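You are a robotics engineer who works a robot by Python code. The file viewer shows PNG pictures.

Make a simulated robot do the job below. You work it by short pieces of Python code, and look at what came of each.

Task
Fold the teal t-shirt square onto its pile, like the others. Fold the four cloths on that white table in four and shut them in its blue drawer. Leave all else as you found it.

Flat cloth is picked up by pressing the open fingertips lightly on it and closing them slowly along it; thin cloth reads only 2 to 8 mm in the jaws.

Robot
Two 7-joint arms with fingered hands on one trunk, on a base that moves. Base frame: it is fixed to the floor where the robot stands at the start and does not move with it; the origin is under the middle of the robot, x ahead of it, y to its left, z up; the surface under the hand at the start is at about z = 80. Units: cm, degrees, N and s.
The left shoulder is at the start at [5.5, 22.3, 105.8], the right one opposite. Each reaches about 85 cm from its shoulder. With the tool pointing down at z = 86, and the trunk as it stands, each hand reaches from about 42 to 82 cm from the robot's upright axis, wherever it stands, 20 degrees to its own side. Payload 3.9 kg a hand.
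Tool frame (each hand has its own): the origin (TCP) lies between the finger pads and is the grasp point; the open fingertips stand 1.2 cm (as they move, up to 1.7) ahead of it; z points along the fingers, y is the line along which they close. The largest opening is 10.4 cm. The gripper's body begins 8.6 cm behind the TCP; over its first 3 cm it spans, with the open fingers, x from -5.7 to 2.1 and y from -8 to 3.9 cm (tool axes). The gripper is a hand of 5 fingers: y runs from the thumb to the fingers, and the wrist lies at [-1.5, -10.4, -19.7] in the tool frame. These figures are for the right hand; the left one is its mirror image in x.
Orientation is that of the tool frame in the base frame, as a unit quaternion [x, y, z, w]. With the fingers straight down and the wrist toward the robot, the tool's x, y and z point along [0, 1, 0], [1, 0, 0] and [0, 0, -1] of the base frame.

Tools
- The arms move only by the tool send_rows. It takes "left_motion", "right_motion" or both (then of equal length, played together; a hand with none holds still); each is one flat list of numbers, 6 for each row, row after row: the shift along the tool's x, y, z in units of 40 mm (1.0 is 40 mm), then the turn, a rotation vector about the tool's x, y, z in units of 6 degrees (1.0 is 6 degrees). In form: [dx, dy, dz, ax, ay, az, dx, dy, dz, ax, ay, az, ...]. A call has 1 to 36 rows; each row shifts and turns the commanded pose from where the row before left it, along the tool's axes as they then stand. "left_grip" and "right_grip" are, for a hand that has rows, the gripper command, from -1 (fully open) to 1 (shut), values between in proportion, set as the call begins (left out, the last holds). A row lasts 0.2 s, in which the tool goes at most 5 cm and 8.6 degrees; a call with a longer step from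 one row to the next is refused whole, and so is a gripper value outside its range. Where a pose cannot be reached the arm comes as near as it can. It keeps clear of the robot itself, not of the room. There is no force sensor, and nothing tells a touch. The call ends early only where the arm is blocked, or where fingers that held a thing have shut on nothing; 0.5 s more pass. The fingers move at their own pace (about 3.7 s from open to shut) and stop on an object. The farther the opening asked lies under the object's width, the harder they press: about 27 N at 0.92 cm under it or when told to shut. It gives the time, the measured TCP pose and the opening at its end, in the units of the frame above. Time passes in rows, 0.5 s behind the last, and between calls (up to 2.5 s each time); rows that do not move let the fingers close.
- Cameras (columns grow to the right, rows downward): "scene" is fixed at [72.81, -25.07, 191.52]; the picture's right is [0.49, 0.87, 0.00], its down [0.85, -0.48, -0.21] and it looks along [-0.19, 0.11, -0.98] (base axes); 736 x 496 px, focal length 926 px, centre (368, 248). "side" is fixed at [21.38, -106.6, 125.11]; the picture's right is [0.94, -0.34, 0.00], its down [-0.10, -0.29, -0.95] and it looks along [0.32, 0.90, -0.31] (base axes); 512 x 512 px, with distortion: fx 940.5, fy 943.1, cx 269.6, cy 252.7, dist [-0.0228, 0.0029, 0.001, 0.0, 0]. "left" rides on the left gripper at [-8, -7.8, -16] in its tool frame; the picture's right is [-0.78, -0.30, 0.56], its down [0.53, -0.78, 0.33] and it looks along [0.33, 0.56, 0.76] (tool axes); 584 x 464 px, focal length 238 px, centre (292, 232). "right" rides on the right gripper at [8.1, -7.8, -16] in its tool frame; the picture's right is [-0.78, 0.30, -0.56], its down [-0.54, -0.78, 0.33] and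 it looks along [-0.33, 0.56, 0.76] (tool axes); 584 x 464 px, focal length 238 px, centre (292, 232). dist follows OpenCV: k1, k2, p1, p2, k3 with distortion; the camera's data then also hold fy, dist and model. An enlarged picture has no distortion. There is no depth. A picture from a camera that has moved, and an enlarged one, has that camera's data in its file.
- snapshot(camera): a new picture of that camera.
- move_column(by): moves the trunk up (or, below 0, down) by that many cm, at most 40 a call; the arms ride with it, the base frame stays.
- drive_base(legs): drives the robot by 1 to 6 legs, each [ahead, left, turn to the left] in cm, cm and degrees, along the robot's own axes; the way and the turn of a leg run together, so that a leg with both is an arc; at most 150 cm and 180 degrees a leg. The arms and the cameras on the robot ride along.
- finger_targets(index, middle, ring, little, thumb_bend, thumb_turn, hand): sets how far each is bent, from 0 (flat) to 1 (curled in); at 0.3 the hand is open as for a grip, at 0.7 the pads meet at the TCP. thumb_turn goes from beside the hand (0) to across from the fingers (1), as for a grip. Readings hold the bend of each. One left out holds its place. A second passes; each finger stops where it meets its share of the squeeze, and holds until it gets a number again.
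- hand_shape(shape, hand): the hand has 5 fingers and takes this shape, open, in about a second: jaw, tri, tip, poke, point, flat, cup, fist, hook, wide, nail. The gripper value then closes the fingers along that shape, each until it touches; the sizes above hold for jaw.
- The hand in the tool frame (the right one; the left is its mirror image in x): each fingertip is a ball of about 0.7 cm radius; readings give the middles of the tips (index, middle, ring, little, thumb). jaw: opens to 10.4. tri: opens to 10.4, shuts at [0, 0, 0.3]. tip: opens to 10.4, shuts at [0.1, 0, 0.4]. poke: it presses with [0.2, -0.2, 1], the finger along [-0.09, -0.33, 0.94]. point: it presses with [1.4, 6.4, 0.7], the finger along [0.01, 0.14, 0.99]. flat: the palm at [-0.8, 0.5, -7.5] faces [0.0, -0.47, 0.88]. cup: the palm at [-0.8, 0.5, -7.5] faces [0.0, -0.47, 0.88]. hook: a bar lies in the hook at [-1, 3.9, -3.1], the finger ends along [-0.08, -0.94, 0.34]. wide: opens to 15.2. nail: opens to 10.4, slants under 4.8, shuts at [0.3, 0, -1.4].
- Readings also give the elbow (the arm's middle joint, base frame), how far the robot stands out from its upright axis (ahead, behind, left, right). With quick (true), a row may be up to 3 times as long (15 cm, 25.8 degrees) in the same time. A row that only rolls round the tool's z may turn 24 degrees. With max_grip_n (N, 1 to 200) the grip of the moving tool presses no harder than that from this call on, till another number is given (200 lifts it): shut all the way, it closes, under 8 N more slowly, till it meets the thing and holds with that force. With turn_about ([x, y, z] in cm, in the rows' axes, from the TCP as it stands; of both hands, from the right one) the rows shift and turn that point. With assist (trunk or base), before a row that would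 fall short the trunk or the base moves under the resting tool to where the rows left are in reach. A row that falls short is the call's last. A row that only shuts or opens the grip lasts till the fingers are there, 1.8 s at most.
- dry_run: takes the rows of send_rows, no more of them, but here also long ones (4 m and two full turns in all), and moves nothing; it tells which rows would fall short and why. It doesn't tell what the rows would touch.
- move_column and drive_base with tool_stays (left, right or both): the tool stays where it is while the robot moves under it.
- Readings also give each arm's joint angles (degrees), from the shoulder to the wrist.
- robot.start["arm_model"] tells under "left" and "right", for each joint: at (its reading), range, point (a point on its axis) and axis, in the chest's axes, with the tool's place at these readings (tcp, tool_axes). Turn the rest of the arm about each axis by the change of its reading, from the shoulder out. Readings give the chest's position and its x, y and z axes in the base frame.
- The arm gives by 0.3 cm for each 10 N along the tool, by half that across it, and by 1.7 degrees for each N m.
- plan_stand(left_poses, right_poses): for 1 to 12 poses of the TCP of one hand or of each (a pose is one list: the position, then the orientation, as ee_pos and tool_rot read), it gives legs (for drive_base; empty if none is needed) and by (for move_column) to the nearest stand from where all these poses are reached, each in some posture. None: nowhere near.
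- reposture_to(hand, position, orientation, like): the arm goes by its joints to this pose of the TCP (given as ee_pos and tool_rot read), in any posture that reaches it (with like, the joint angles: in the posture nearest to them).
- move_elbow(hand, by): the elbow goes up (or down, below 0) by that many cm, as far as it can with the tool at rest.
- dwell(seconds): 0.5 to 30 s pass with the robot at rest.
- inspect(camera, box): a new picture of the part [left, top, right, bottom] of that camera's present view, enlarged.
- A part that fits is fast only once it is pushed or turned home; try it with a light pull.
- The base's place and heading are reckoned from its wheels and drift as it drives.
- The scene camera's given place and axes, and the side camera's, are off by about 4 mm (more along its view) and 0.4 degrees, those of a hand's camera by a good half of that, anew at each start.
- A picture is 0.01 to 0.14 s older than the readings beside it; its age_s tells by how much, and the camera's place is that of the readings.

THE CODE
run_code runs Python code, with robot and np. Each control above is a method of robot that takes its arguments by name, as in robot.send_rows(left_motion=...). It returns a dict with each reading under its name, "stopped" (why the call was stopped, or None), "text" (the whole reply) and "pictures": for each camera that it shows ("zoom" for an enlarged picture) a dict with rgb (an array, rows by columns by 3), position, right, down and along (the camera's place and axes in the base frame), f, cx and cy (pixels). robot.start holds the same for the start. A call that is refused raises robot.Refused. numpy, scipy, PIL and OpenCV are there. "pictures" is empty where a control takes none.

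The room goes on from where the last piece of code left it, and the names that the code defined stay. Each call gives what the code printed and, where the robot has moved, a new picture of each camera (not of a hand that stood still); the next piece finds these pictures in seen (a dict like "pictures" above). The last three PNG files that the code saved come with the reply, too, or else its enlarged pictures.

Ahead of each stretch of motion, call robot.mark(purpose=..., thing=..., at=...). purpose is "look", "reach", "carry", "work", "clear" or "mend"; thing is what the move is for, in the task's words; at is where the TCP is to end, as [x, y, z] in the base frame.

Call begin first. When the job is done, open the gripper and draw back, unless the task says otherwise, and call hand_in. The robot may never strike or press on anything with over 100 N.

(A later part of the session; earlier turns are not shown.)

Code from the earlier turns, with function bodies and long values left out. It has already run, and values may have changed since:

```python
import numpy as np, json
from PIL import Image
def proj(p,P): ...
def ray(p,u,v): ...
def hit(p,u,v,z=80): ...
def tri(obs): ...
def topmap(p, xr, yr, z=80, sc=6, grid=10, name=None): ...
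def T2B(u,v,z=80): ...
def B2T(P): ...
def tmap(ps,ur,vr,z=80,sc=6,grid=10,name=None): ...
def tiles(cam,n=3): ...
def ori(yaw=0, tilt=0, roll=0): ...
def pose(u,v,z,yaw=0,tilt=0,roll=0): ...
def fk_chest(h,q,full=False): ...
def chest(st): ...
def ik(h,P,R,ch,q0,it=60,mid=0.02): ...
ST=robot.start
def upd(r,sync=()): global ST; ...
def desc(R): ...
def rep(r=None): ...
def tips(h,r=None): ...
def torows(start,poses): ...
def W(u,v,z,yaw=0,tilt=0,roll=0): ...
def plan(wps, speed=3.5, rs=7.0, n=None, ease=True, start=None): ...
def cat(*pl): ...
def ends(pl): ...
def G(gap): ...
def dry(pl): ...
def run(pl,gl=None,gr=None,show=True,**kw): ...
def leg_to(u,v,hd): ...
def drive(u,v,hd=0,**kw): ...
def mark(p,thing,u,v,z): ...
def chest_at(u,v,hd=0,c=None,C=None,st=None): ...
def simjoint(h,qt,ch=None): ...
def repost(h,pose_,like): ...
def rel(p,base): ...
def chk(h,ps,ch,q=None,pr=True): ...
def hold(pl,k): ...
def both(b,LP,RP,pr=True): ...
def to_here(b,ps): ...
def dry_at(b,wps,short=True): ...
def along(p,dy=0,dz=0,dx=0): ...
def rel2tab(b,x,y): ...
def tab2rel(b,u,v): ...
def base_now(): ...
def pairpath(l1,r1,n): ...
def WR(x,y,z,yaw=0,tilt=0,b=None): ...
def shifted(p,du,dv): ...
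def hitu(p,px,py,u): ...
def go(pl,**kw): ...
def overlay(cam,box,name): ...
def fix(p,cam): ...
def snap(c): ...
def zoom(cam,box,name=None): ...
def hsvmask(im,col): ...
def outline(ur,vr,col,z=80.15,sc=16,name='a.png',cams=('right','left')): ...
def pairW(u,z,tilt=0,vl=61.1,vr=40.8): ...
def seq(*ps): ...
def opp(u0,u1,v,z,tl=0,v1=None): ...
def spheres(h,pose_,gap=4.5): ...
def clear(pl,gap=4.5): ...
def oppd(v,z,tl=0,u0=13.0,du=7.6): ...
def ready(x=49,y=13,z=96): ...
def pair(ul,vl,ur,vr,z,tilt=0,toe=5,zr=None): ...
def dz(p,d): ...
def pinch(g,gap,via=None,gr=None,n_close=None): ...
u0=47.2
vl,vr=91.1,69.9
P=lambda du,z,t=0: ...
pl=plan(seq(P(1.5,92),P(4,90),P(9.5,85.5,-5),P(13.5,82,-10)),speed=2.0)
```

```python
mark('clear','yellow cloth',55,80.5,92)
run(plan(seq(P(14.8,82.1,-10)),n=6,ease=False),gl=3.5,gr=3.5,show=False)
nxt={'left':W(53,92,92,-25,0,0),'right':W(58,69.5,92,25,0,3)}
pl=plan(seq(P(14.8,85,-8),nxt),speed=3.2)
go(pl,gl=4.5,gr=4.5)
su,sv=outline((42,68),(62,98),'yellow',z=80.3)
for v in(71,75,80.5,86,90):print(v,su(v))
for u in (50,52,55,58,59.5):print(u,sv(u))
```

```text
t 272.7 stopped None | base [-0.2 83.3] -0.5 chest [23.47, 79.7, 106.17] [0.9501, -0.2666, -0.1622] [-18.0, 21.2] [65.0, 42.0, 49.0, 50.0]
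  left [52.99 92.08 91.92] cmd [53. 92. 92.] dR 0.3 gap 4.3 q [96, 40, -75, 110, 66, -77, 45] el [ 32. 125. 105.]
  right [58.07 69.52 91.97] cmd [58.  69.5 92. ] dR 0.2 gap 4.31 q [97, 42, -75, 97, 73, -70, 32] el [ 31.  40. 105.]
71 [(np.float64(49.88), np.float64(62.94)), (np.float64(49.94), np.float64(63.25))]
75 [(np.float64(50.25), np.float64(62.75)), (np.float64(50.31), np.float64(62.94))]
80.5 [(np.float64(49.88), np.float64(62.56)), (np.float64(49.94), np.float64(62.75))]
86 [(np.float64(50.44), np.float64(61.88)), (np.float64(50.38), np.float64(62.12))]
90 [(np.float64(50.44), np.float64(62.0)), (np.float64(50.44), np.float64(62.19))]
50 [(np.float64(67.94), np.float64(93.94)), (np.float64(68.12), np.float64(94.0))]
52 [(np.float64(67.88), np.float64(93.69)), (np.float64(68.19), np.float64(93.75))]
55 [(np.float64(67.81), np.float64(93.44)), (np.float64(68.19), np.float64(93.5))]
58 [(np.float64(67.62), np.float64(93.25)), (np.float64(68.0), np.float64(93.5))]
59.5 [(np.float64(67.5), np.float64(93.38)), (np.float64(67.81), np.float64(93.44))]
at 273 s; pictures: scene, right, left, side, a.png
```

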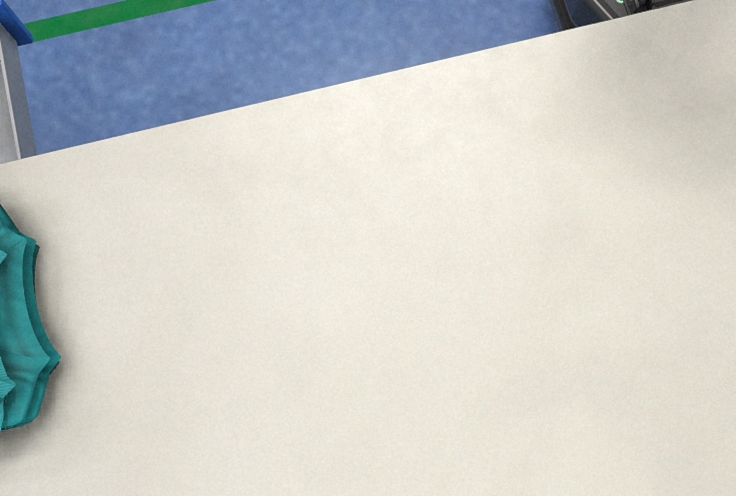

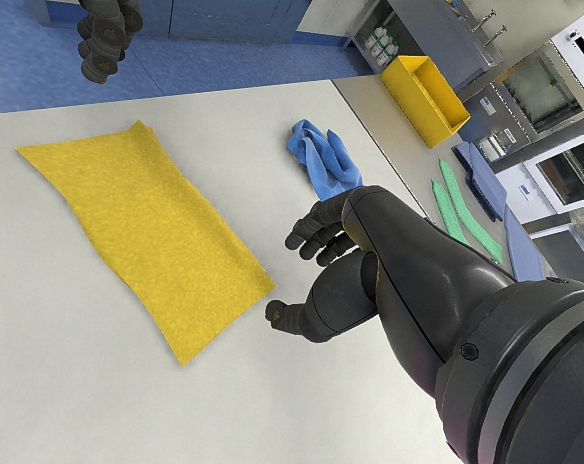

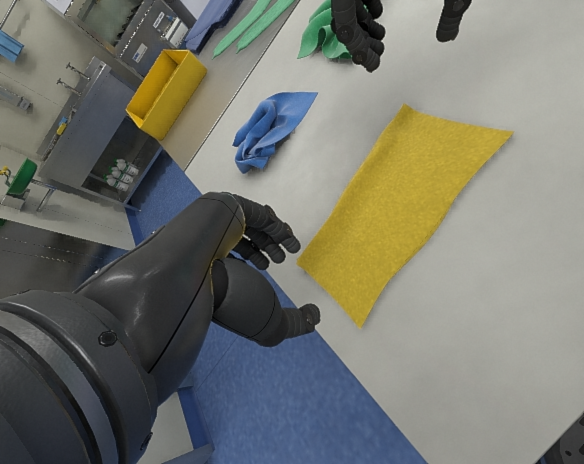

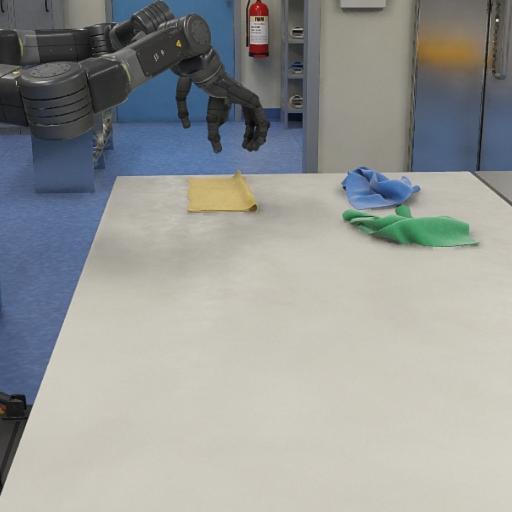

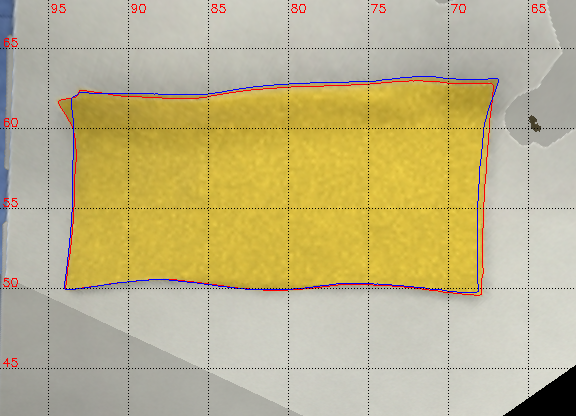

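```python
un,uf,vm=52.3,60.6,80.75
mark('reach','yellow cloth',un,vm,81)
mid={'left':W(un-1.5,vm+6,91.5,-58,0,2),'right':W(uf,vm-6,91.5,58,0,4)}
pl=plan(seq(mid,opp(un-0.6,uf+0.4,vm,89),opp(un,uf,vm,84.5)),speed=3.5,rs=7.5)
print(clear(pl,4.5));print(dry(pl))
```

```text
[11.3 12.6 11.4  9.8  7.4  4.8  3.3  2.5  2.   2.4  1.9  1.5]
every row is in reach
left fingertips at the last pose, as now bent (base frame): [[70.3, 61.5, 84.0], [72.0, 61.2, 84.1], [73.5, 60.7, 84.7], [74.9, 60.1, 86.0], [72.5, 67.2, 84.1]]
right fingertips at the last pose, as now bent (base frame): [[79.9, 65.1, 84.1], [81.5, 64.5, 84.0], [83.1, 64.2, 84.3], [84.7, 64.0, 85.4], [78.9, 59.0, 84.2]]
at 273 s; pictures: scene, side
```

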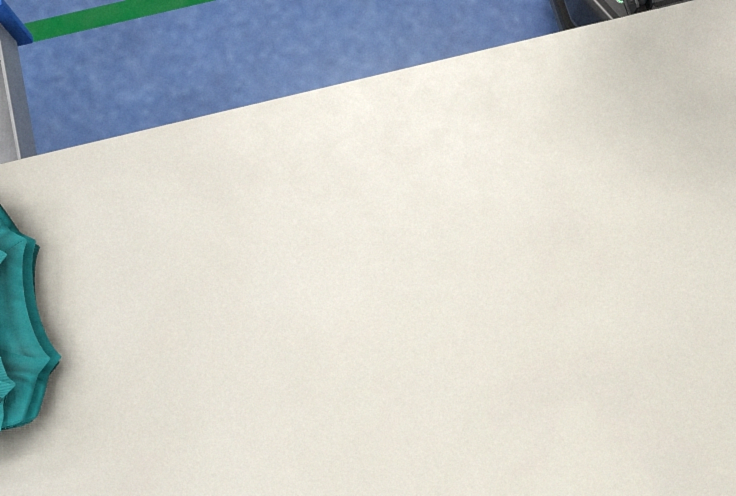

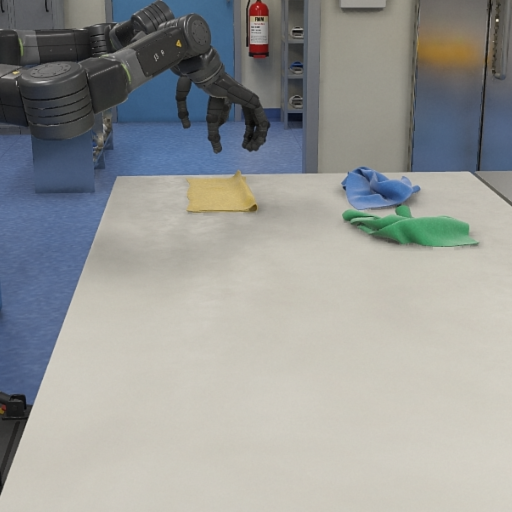

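```python
g=opp(un,uf,vm,81.0)
pl=cat(pl,plan(seq(g),n=3,ease=False,start=ends(pl)))
go(pl,gl=4.5,gr=4.5)
run(hold(seq(dz(g,0.05)),9),gl=0,gr=0,max_grip_n=8)
print([np.array(ST[h+'_fingertips'])[[0,1,4],1] for h in g])
zoom('side',[140,120,300,280],'c.png');None
```

```text
t 276.2 stopped None | base [-0.2 83.3] -0.5 chest [23.38, 79.77, 106.22] [0.9503, -0.2666, -0.1608] [-18.0, 21.2] [69.0, 42.0, 41.0, 35.0]
  left [52.3  80.76 81.31] cmd [52.3  80.75 81.  ] dR 0.3 gap 4.3 q [84, 24, -76, 87, 91, -62, -34] el [ 35. 117.  98.]
  right [60.67 80.91 81.33] cmd [60.6  80.75 81.  ] dR 0.4 gap 4.37 q [87, 12, -70, 47, 103, -78, -58] el [ 37.  56. 100.]
t 280.6 stopped None | base [-0.2 83.2] -0.5 chest [23.39, 79.73, 106.19] [0.9502, -0.2667, -0.1611] [-18.0, 21.2] [69.0, 42.0, 41.0, 35.0]
  left [52.4  80.72 81.35] cmd [52.3  80.75 81.05] dR 0.3 gap 0.0 q [84, 24, -76, 87, 91, -62, -34] el [ 36. 116.  98.]
  right [60.62 80.89 81.37] cmd [60.6  80.75 81.05] dR 0.3 gap 0.0 q [87, 12, -70, 48, 103, -78, -58] el [ 37.  56. 100.]
[array([ 0.74,  0.84, -1.18]), array([ 0.4 ,  0.21, -1.22])]
at 281 s; pictures: scene, right, left, side, c.png
```

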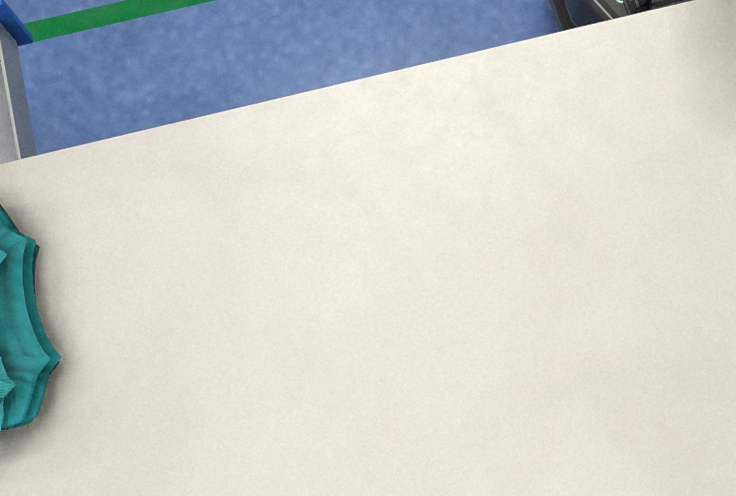

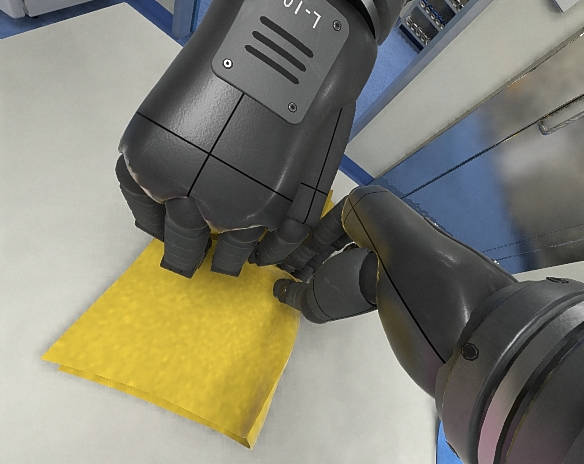

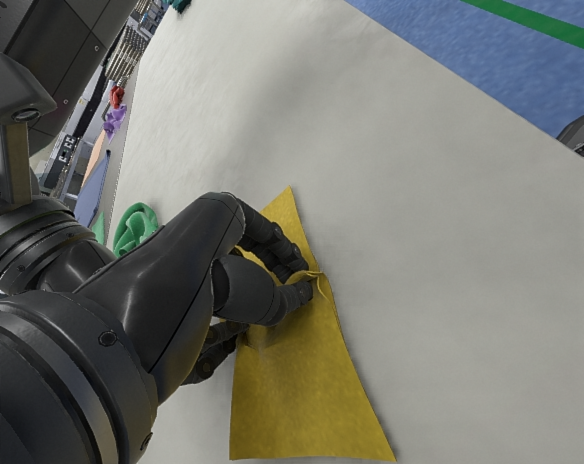

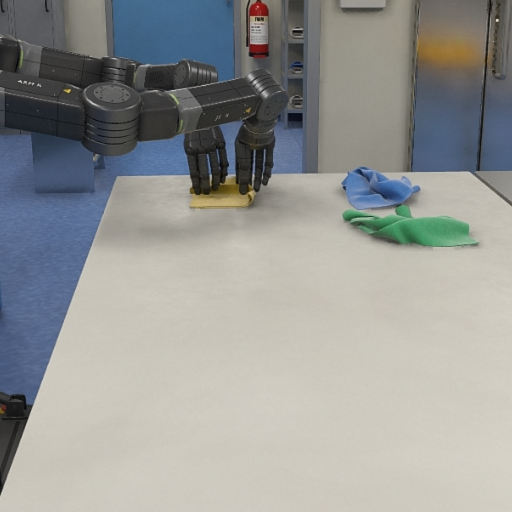

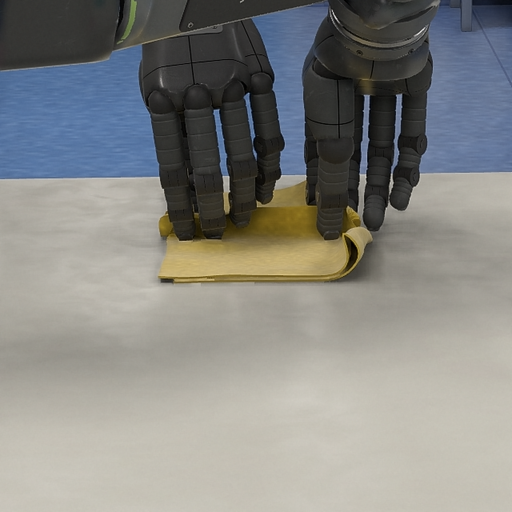

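```python
mark('work','yellow cloth',50.4,80.3,96)
pl=plan(seq(opp(un,uf-0.05,vm,85),opp(50.4,58.6,80.3,96)),speed=2.3)
go(pl)
zoom('side',[120,70,300,250],'c.png');None
```

```text
t 282.6 stopped None | base [-0.2 83.2] -0.5 chest [23.52, 79.7, 106.15] [0.9499, -0.2666, -0.1629] [-18.0, 21.2] [67.0, 42.0, 41.0, 37.0]
  left [50.41 80.38 95.94] cmd [50.4 80.3 96. ] dR 0.1 gap 0.0 q [98, 23, -70, 89, 100, -74, -25] el [ 37. 116. 106.]
  right [58.61 80.39 96.02] cmd [58.6 80.3 96. ] dR 0.2 gap 0.0 q [99, 14, -67, 55, 107, -88, -46] el [ 37.  54. 106.]
at 283 s; pictures: scene, right, left, side, c.png
```

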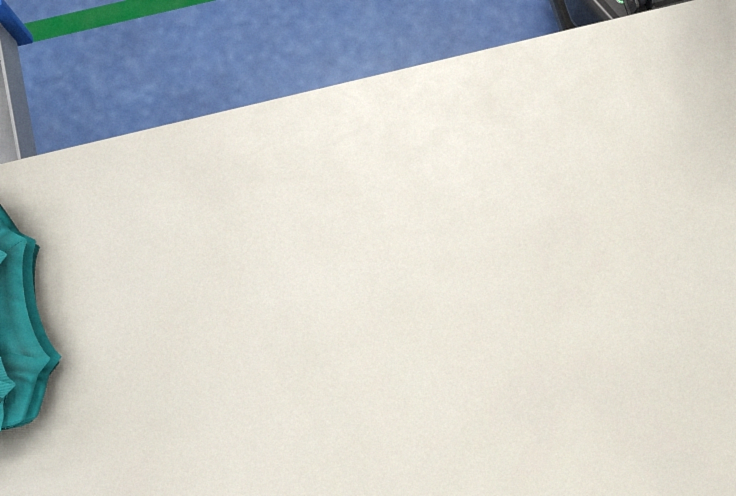

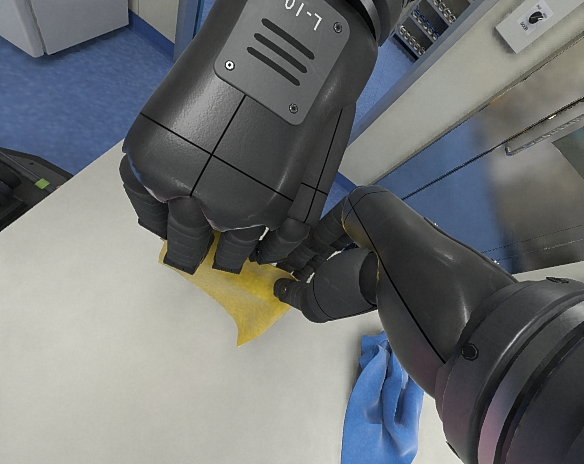

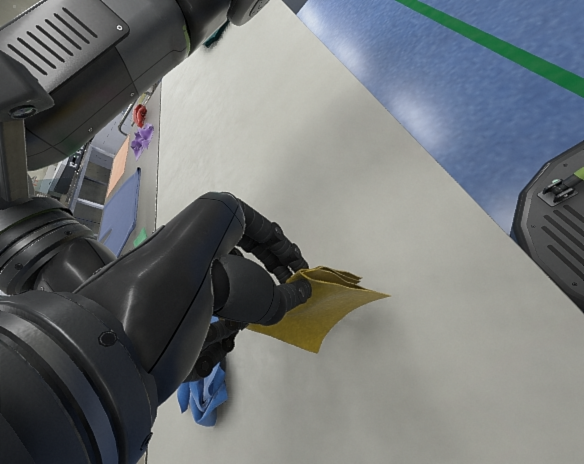

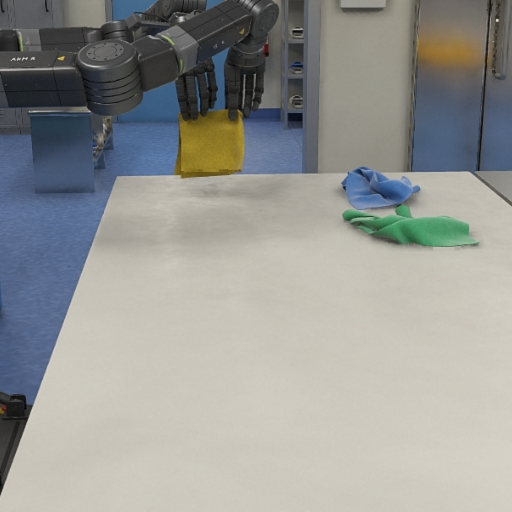

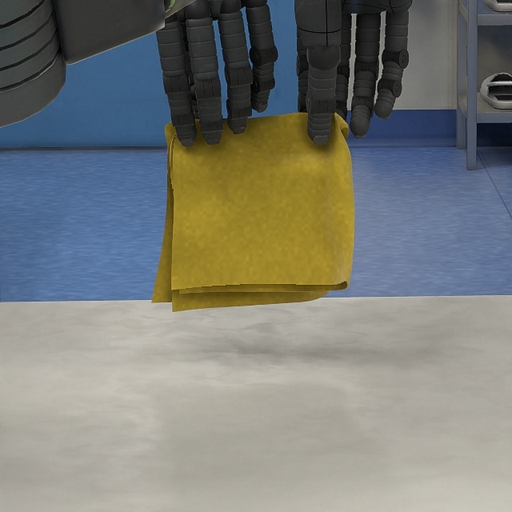

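```python
wp=seq(*[oppd(v,z,tl,13,8.2) for v,z,tl in[(-78.2,84,0),(-79.3,75.5,0),(-78.4,72.8,0),(-75.7,70.6,2),(-70.2,66.3,6),(-66.4,63.4,10),(-65.1,63.5,10)]])
for b in[(-36.5,-62,0),(-36.5,-68,0)]:
    print(b,dry_at(b,wp))
print(leg_to(-36.5,-62,0))
```

```text
(-36.5, -62, 0) every row is in reach
(-36.5, -68, 0) every row is in reach
[-35.66192079269439, -145.40627696750212, 0.5]
at 285 s; pictures: scene, side
```

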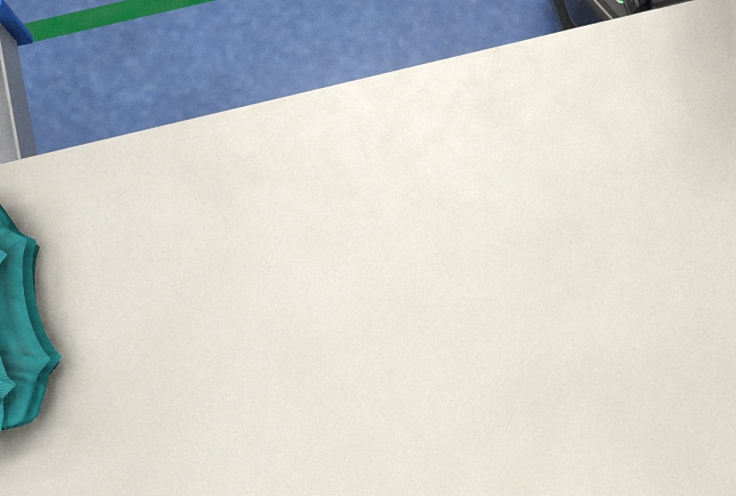

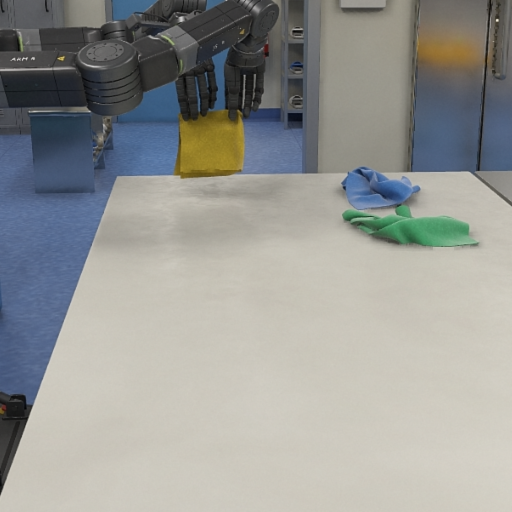

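```python
side_before=zoom('side',[320,130,500,280]) 
mark('carry','yellow cloth',14,-65,96)
drive(-36.5,-62,0)
a=tmap([snap('left')],(-5,40),(-92,-35),z=61.3,sc=12,grid=5,name='a.png')
b=tmap([snap('right')],(-5,40),(-92,-35),z=61.3,sc=12,grid=5,name='b.png')
```

```text
t 292.4 stopped None | base [-38.6 -64.1] -2.0 chest [-52.21, -52.58, 106.15] [0.9421, -0.293, -0.1632] [-17.9, 21.2] [68.0, 42.0, 41.0, 37.0]
  left [ 11.96 -68.48  95.92] cmd [ 11.96 -68.48  95.92] dR 0.0 gap 0.0 q [98, 23, -70, 89, 100, -74, -25] el [ -1. -32. 106.]
  right [ 20.16 -68.74  95.94] cmd [ 20.16 -68.74  95.94] dR 0.0 gap 0.0 q [99, 14, -67, 54, 107, -88, -46] el [ -2. -94. 106.]
at 293 s; pictures: scene, right, left, side, a.png, b.png
```

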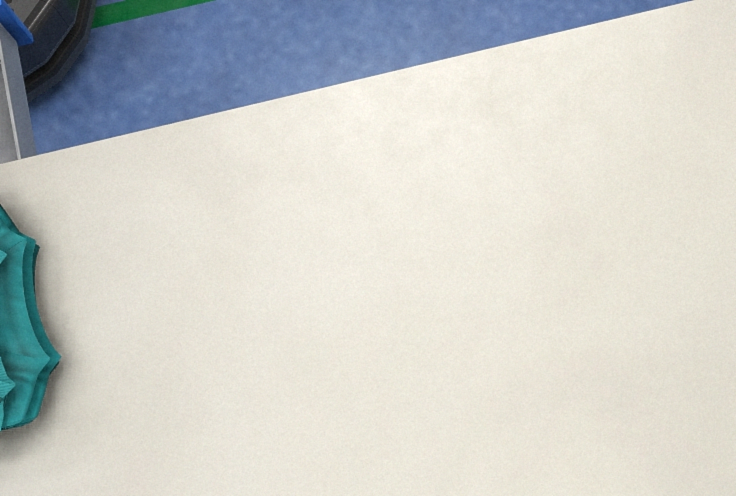

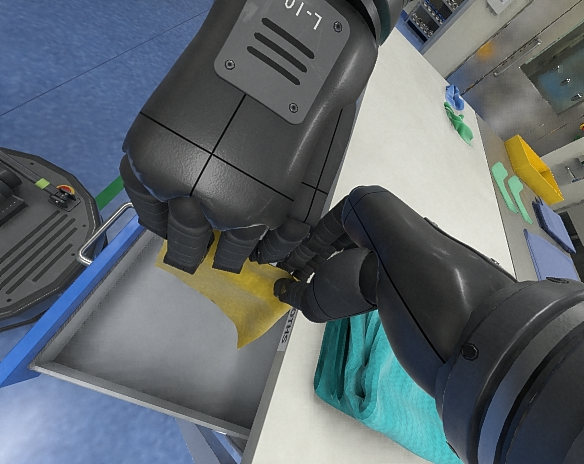

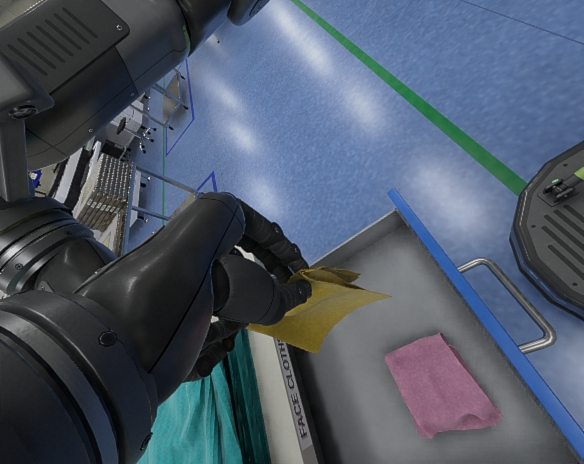

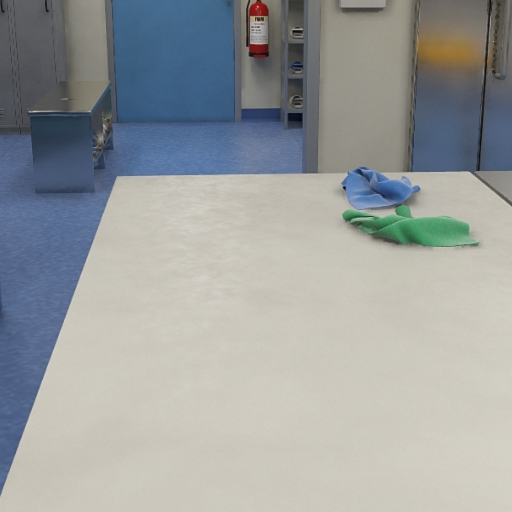

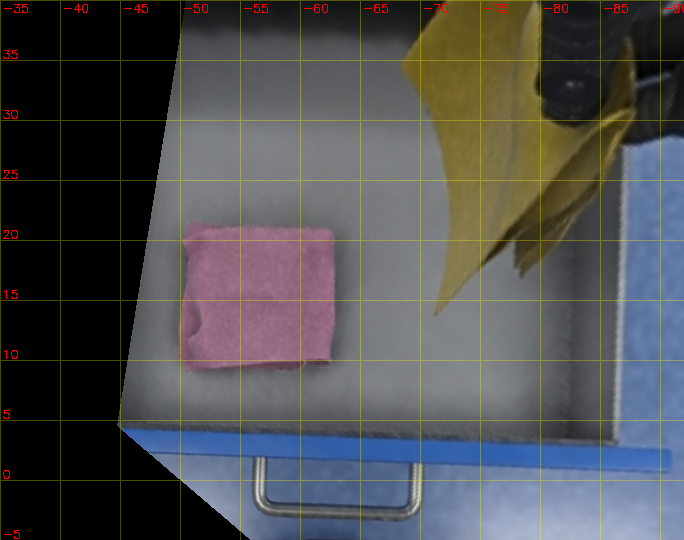

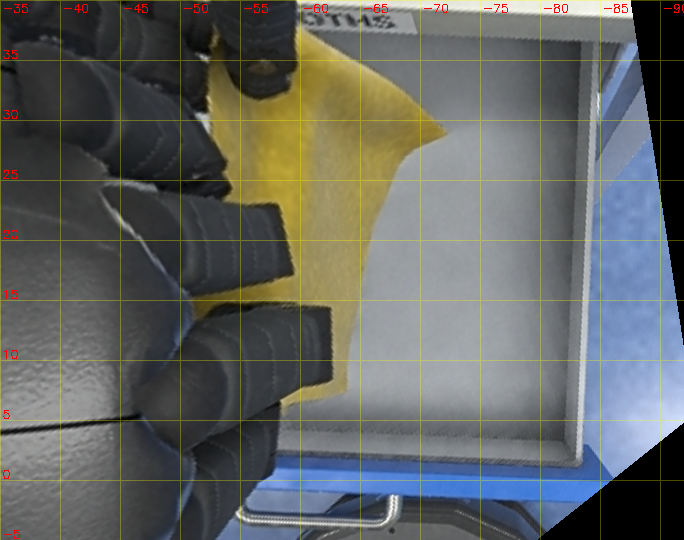

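```python
a=tmap([snap('left')],(-5,40),(-92,-55),z=68.8,sc=12,grid=5)
b=tmap([snap('right')],(-5,40),(-92,-55),z=68.8,sc=12,grid=5)
Image.fromarray(np.hstack([a,b])).save('a.png')
def oppr(u0,du,v,z,tl=0,yaw=0):
    a=np.radians(yaw)
    return {'left':W(u0,v,z,-90+yaw,tl,5),'right':W(u0+du*np.cos(a),v+du*np.sin(a),z,90+yaw,-tl,5)}
path=[(-78.0,85,0),(-79.6,75.5,0),(-79.0,72.8,0),(-76.4,70.6,2),(-70.9,66.3,6),(-67.1,63.4,10)]
pl=plan(seq(oppr(12,8.2,-78.0,85,0,-2)),speed=2.8)
pl=plan(seq(*[oppr(12,8.2,v,z,tl,-2) for v,z,tl in path]),speed=2.2)
print(len(pl['left']),dry(pl),clear(pl,0).min())
```

```text
21 every row is in reach
left fingertips at the last pose, as now bent (base frame): [[-6.8, -68.5, 63.1], [-5.1, -68.9, 63.1], [-3.4, -68.9, 63.7], [-2.0, -69.1, 65.0], [-5.8, -67.1, 62.9]]
right fingertips at the last pose, as now bent (base frame): [[1.2, -70.0, 63.0], [2.9, -70.5, 62.9], [4.4, -71.3, 63.2], [5.9, -71.5, 64.2], [1.4, -71.6, 63.3]] 1.3
at 293 s; pictures: scene, side, a.png
```

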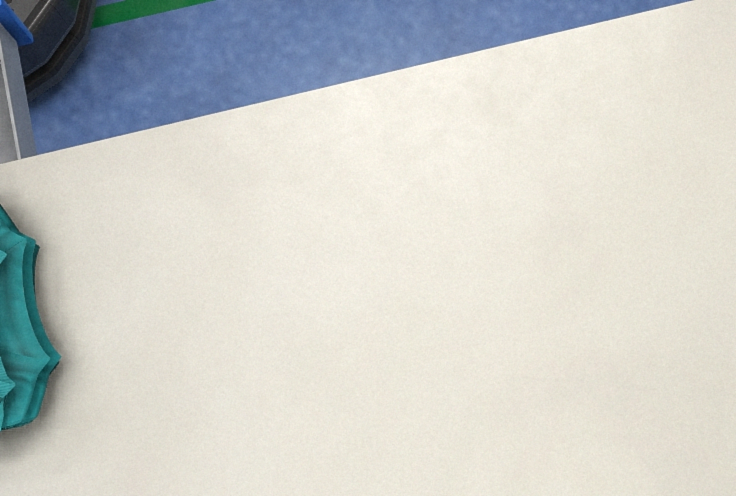

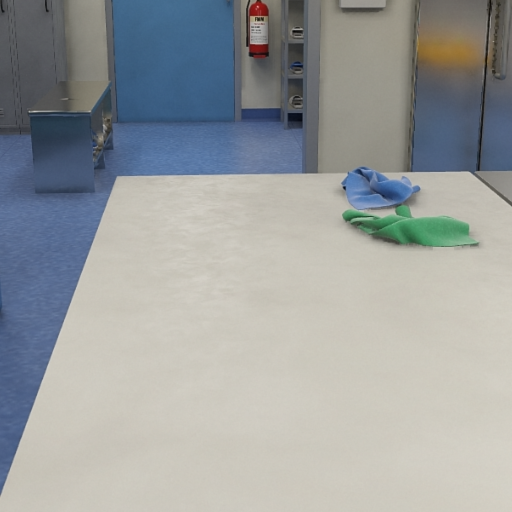

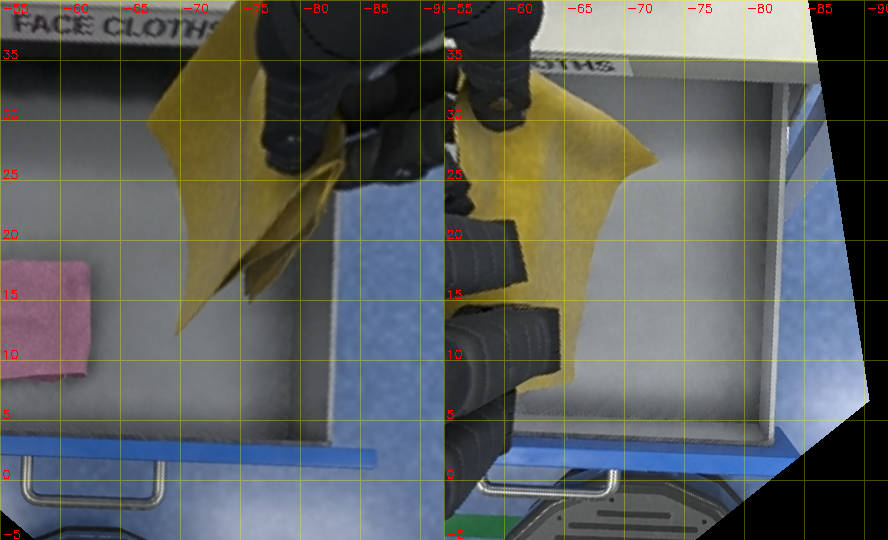

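```python
mark('carry','yellow cloth',12,-67.1,63.4)
go(pl)
a=tmap([snap('left')],(0,35),(-88,-45),z=61.6,sc=12,grid=5)
b=tmap([snap('right')],(0,35),(-88,-45),z=61.6,sc=12,grid=5)
Image.fromarray(np.hstack([a,b])).save('a.png')
```

```text
t 298.5 stopped None | base [-38.6 -64.1] -2.0 chest [-52.26, -52.55, 106.16] [0.9422, -0.2931, -0.1626] [-17.9, 21.2] [67.0, 42.0, 42.0, 28.0]
  left [ 12.   -67.1   63.41] cmd [ 12.  -67.1  63.4] dR 0.2 gap 0.0 q [62, 26, -77, 77, 94, -44, -59] el [ -7. -31.  88.]
  right [ 20.18 -67.43  63.42] cmd [ 20.2  -67.39  63.4 ] dR 0.3 gap 0.0 q [75, 1, -76, 32, 94, -68, -66] el [ -4. -87.  93.]
at 299 s; pictures: scene, right, left, side, a.png
```

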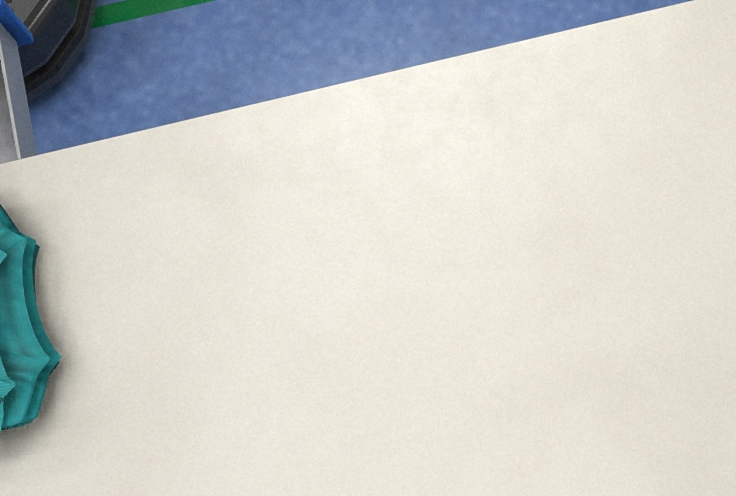

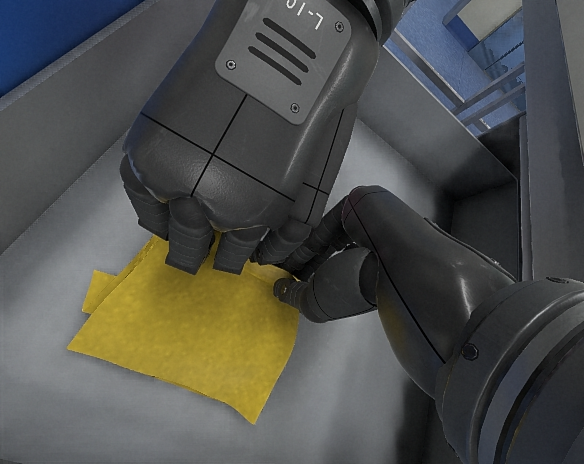

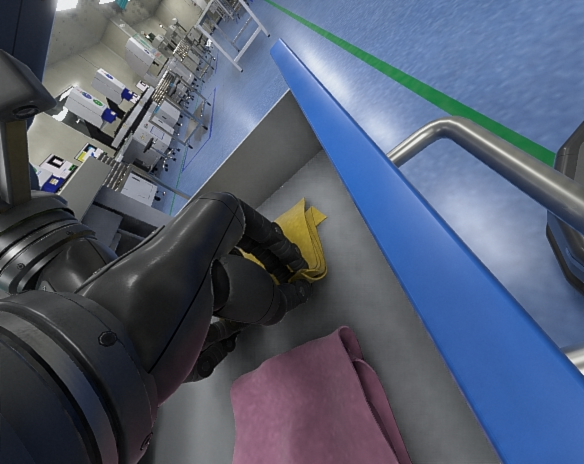

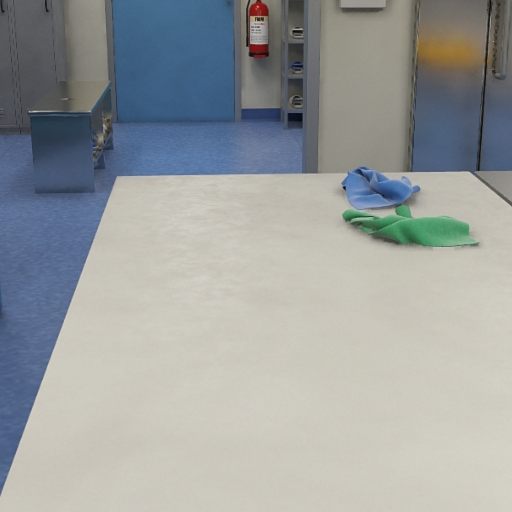

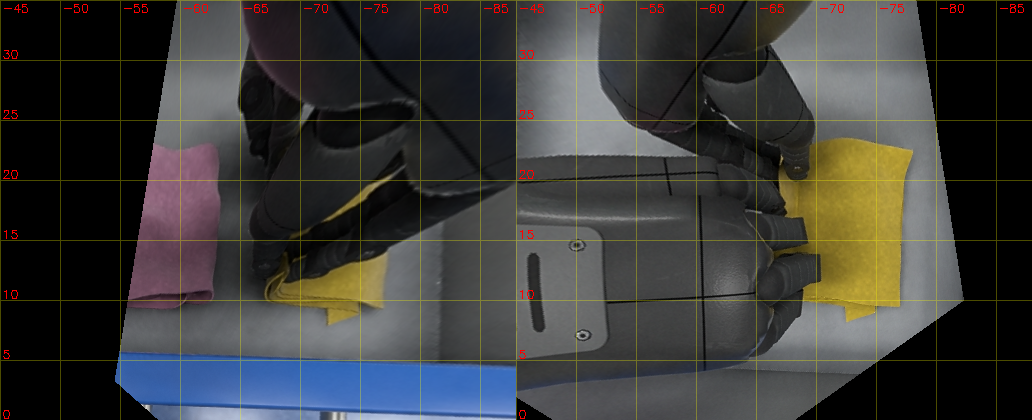

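```python
zoom('left',[260,180,360,300],'a.png');zoom('right',[50,230,280,440],'b.png');None
```

```text
at 299 s; pictures: a.png, b.png
```

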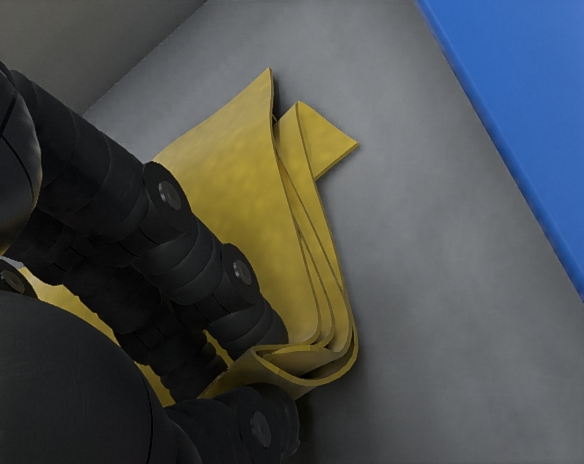

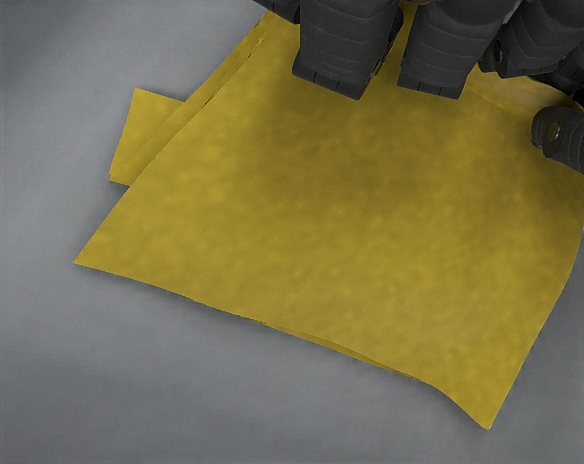

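```python
mark('mend','yellow cloth',12,-78.5,76.5)
pl=plan(seq(oppr(12,8.2,-71.5,69,5,-2),oppr(12,8.2,-78.5,76.5,0,-2)),speed=2.5)
go(pl)
zoom('left',[230,220,430,380],'a.png');zoom('right',[120,220,320,380],'b.png');None
```

```text
t 300.7 stopped None | base [-38.6 -64.1] -2.0 chest [-52.28, -52.73, 106.16] [0.9422, -0.2928, -0.1629] [-17.9, 21.2] [68.0, 42.0, 32.0, 43.0]
  left [ 12.01 -78.68  76.53] cmd [ 12.  -78.5  76.5] dR 0.3 gap 0.0 q [83, 8, -82, 77, 85, -56, -28] el [ -1. -41.  96.]
  right [ 20.15 -79.06  76.54] cmd [ 20.2  -78.79  76.5 ] dR 0.1 gap 0.0 q [80, 26, -68, 57, 103, -79, -65] el [  -6. -101.   96.]
at 301 s; pictures: scene, right, left, side, a.png, b.png
```

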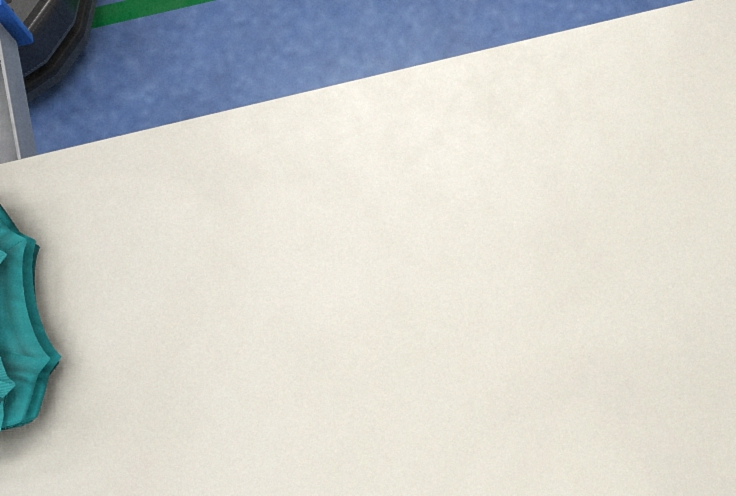

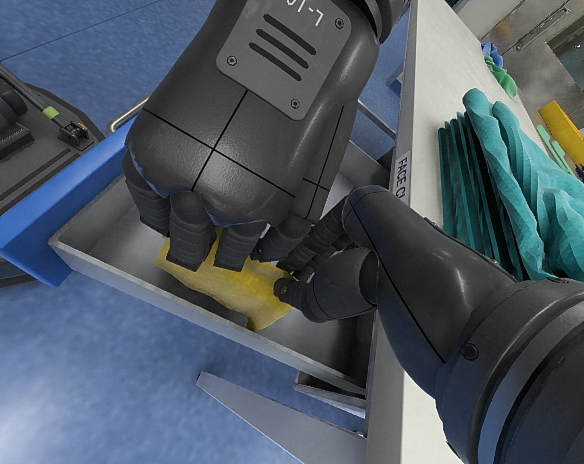

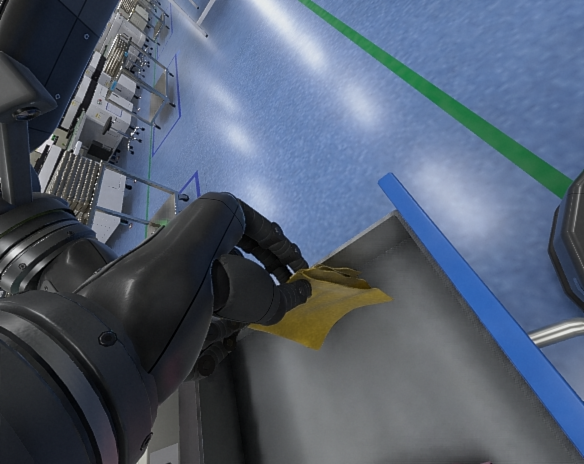

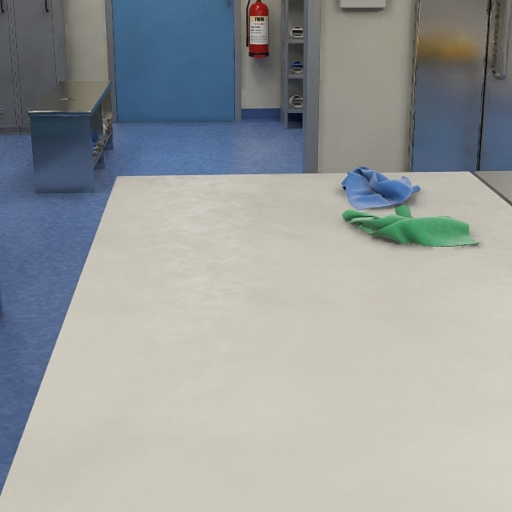

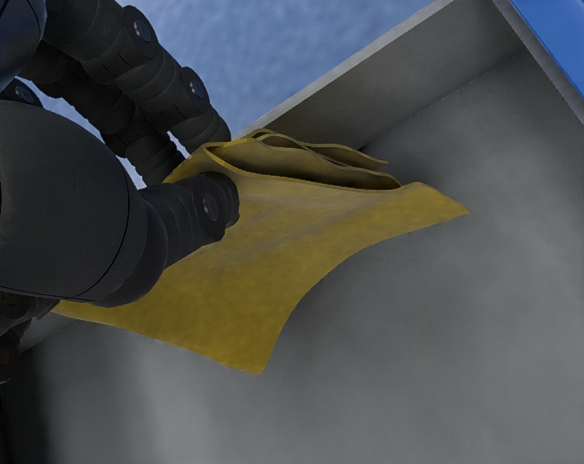

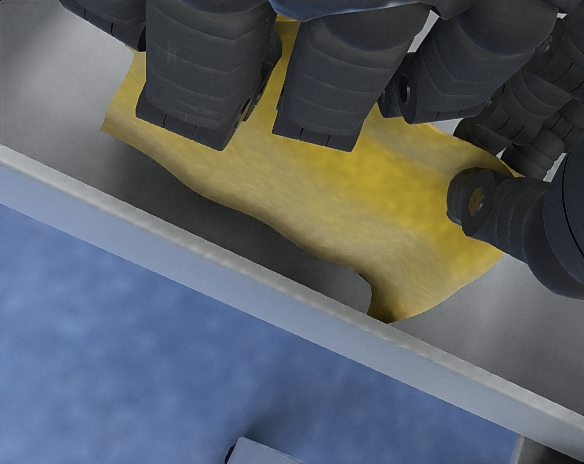

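```python
pL=snap('left');pR=snap('right')
for z in (64.5,65.5,66.5):
    print(z,'left layer near corner',B2T(hit(pL,390.7,297.5,z)).round(1),'left far',B2T(hit(pL,319,348.5,z)).round(1),'right layer near',B2T(hit(pR,155.5,263,z)).round(1),B2T(hit(pL,362.5,275.5,z)).round(1),'right far',B2T(hit(pR,253,331,z)).round(1))
print(tri([(pR,155.5,263),(pL,362.5,275.5)]), B2T(tri([(pR,155.5,263),(pL,362.5,275.5)])[0]))
```

```text
64.5 left layer near corner [  8.9 -76.5  64.5] left far [ 19.7 -75.5  64.5] right layer near [  9.9 -79.5  64.5] [ 10.4 -80.2  64.5] right far [ 22.8 -82.   64.5]
65.5 left layer near corner [  8.7 -76.3  65.5] left far [ 19.  -75.3  65.5] right layer near [ 10.  -79.7  65.5] [ 10.1 -79.9  65.5] right far [ 22.5 -82.2  65.5]
66.5 left layer near corner [  8.4 -76.1  66.5] left far [ 18.4 -75.1  66.5] right layer near [ 10.1 -80.   66.5] [  9.8 -79.5  66.5] right far [ 22.2 -82.4  66.5]
(array([-11.24725067, -79.61959968,  65.74373716]), [np.float64(0.01), np.float64(0.01)]) [ 10.02161503 -79.78313439  65.74373716]
at 303 s; pictures: none, as the robot has not moved
```

```python
mark('mend','yellow cloth',12,-66.2,63.5)
path=[(-80.2,74.6,0),(-79.6,73.6,0),(-77,73.15,0),(-74,72.5,0),(-71,70.8,3),(-68,67.1,7),(-66.2,63.5,10)]
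pl=plan(seq(*[oppr(12,8.2,v,z,tl,-2) for v,z,tl in path]),speed=1.5)
go(pl)
zoom('left',[260,180,360,300],'a.png');zoom('right',[50,230,280,440],'b.png');None
```

```text
t 306.6 stopped None | base [-38.6 -64.1] -2.0 chest [-52.25, -52.54, 106.14] [0.9421, -0.2931, -0.1629] [-17.9, 21.2] [67.0, 42.0, 43.0, 28.0]
  left [ 12.03 -66.19  63.52] cmd [ 12.  -66.2  63.5] dR 0.2 gap 0.0 q [64, 27, -78, 78, 96, -43, -60] el [ -7. -30.  88.]
  right [ 20.16 -66.6   63.55] cmd [ 20.2  -66.49  63.5 ] dR 0.4 gap 0.0 q [75, 0, -75, 31, 92, -68, -66] el [ -4. -86.  93.]
at 307 s; pictures: scene, right, left, side, a.png, b.png
```

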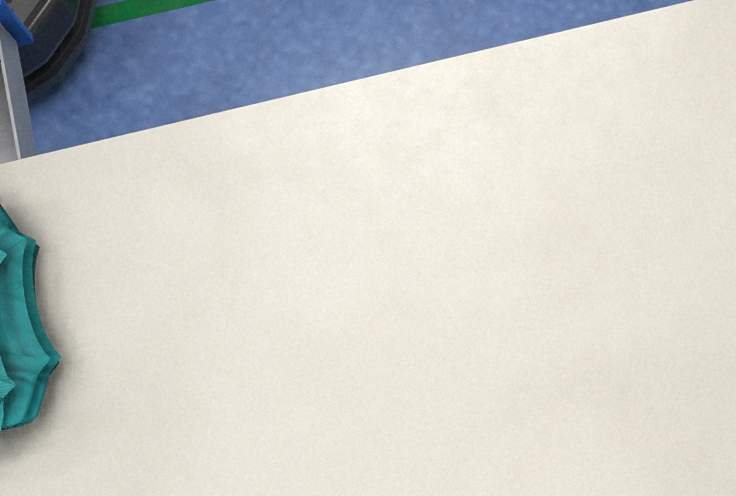

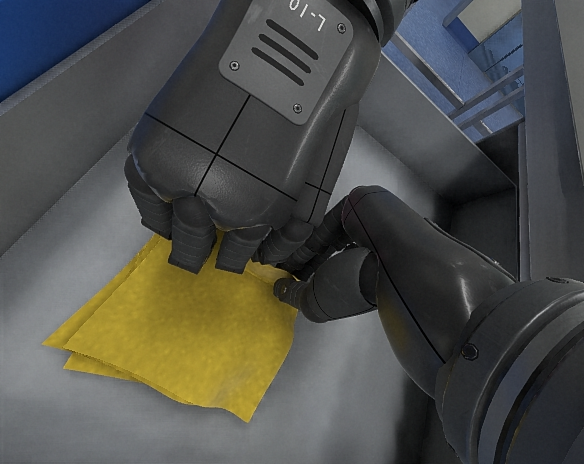

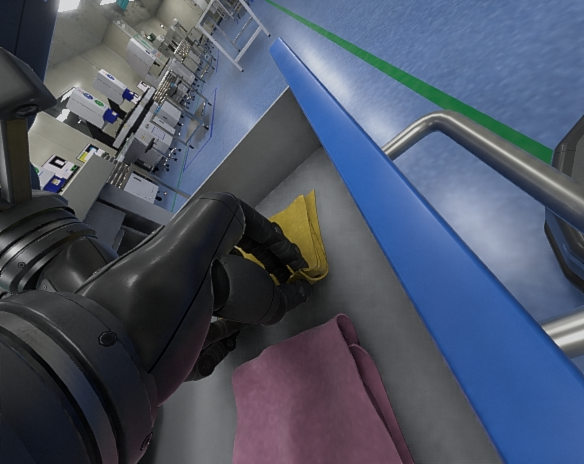

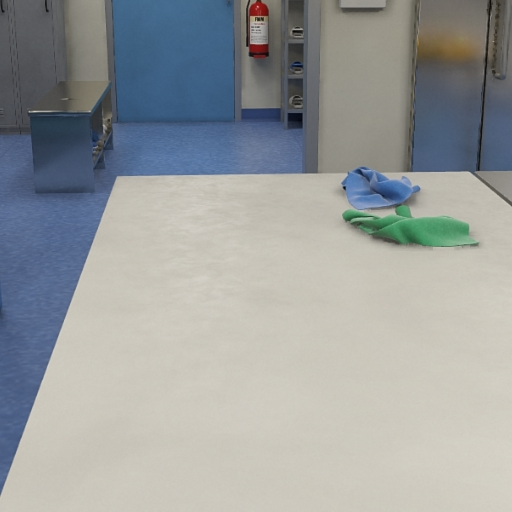

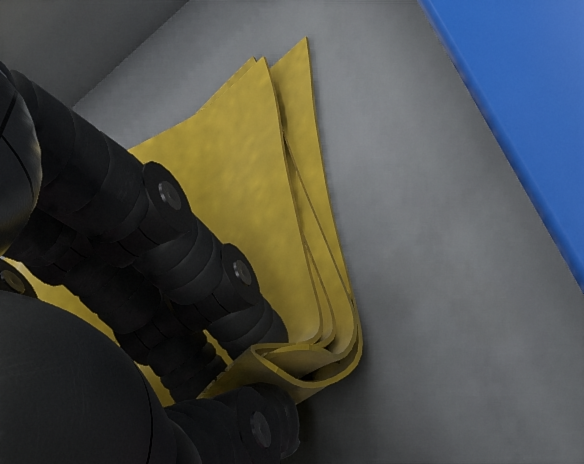

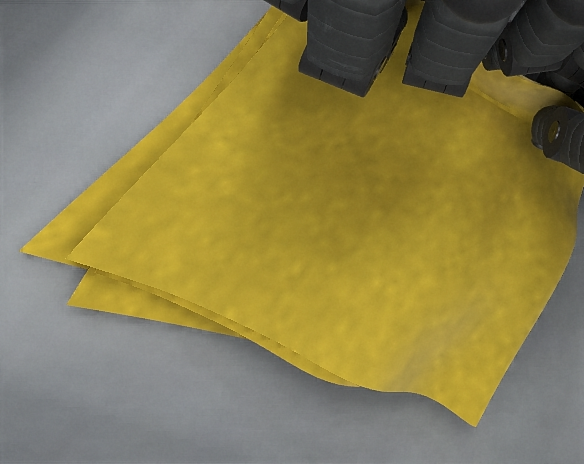

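```python
b=base_now();rd=ready()
mark('clear','yellow cloth',*B2T(rd['left'][0]))
run(plan(seq(oppr(12,8.2,-65.0,63.8,10,-2)),n=6,ease=False),gl=3.5,gr=3.5,show=False)
via={'left':W(9.5,-57,87,-62,0,3),'right':W(17.5,-71.5,87,60,0,4)}
pl=plan(seq(oppr(12,8.2,-64.9,67.5,8,-2),oppr(11.6,8.6,-64.8,78,0,-2),via,rd),speed=3.5,rs=7.5)
print(clear(pl,3.5))
go(pl)
a=tmap([snap('left')],(0,35),(-88,-40),z=61.8,sc=11,grid=5)
b=tmap([snap('right')],(0,35),(-88,-40),z=61.8,sc=11,grid=5)
Image.fromarray(np.hstack([a,b])).save('a.png')
```

```text
[ 1.4  1.4  1.6  1.7  1.5  1.8  2.6  6.   8.8 10.5 12.1 13.3 11.6  9.9
  8.1  6.7  6.1]
t 312.8 stopped None | base [-38.6 -64.1] -2.0 chest [-52.33, -52.57, 106.11] [0.9422, -0.2931, -0.1625] [-17.9, 21.2] [55.0, 42.0, 51.0, 51.0]
  left [ 10.79 -52.86  96.05] cmd [ 10.84 -52.78  96.  ] dR 0.1 gap 3.46 q [102, 45, -73, 120, 67, -90, 68] el [ -7. -21. 108.]
  right [  9.94 -78.91  96.01] cmd [  9.93 -78.76  96.  ] dR 0.3 gap 3.56 q [102, 44, -73, 120, 67, -91, 68] el [ -10. -109.  107.]
at 313 s; pictures: scene, right, left, side, a.png
```

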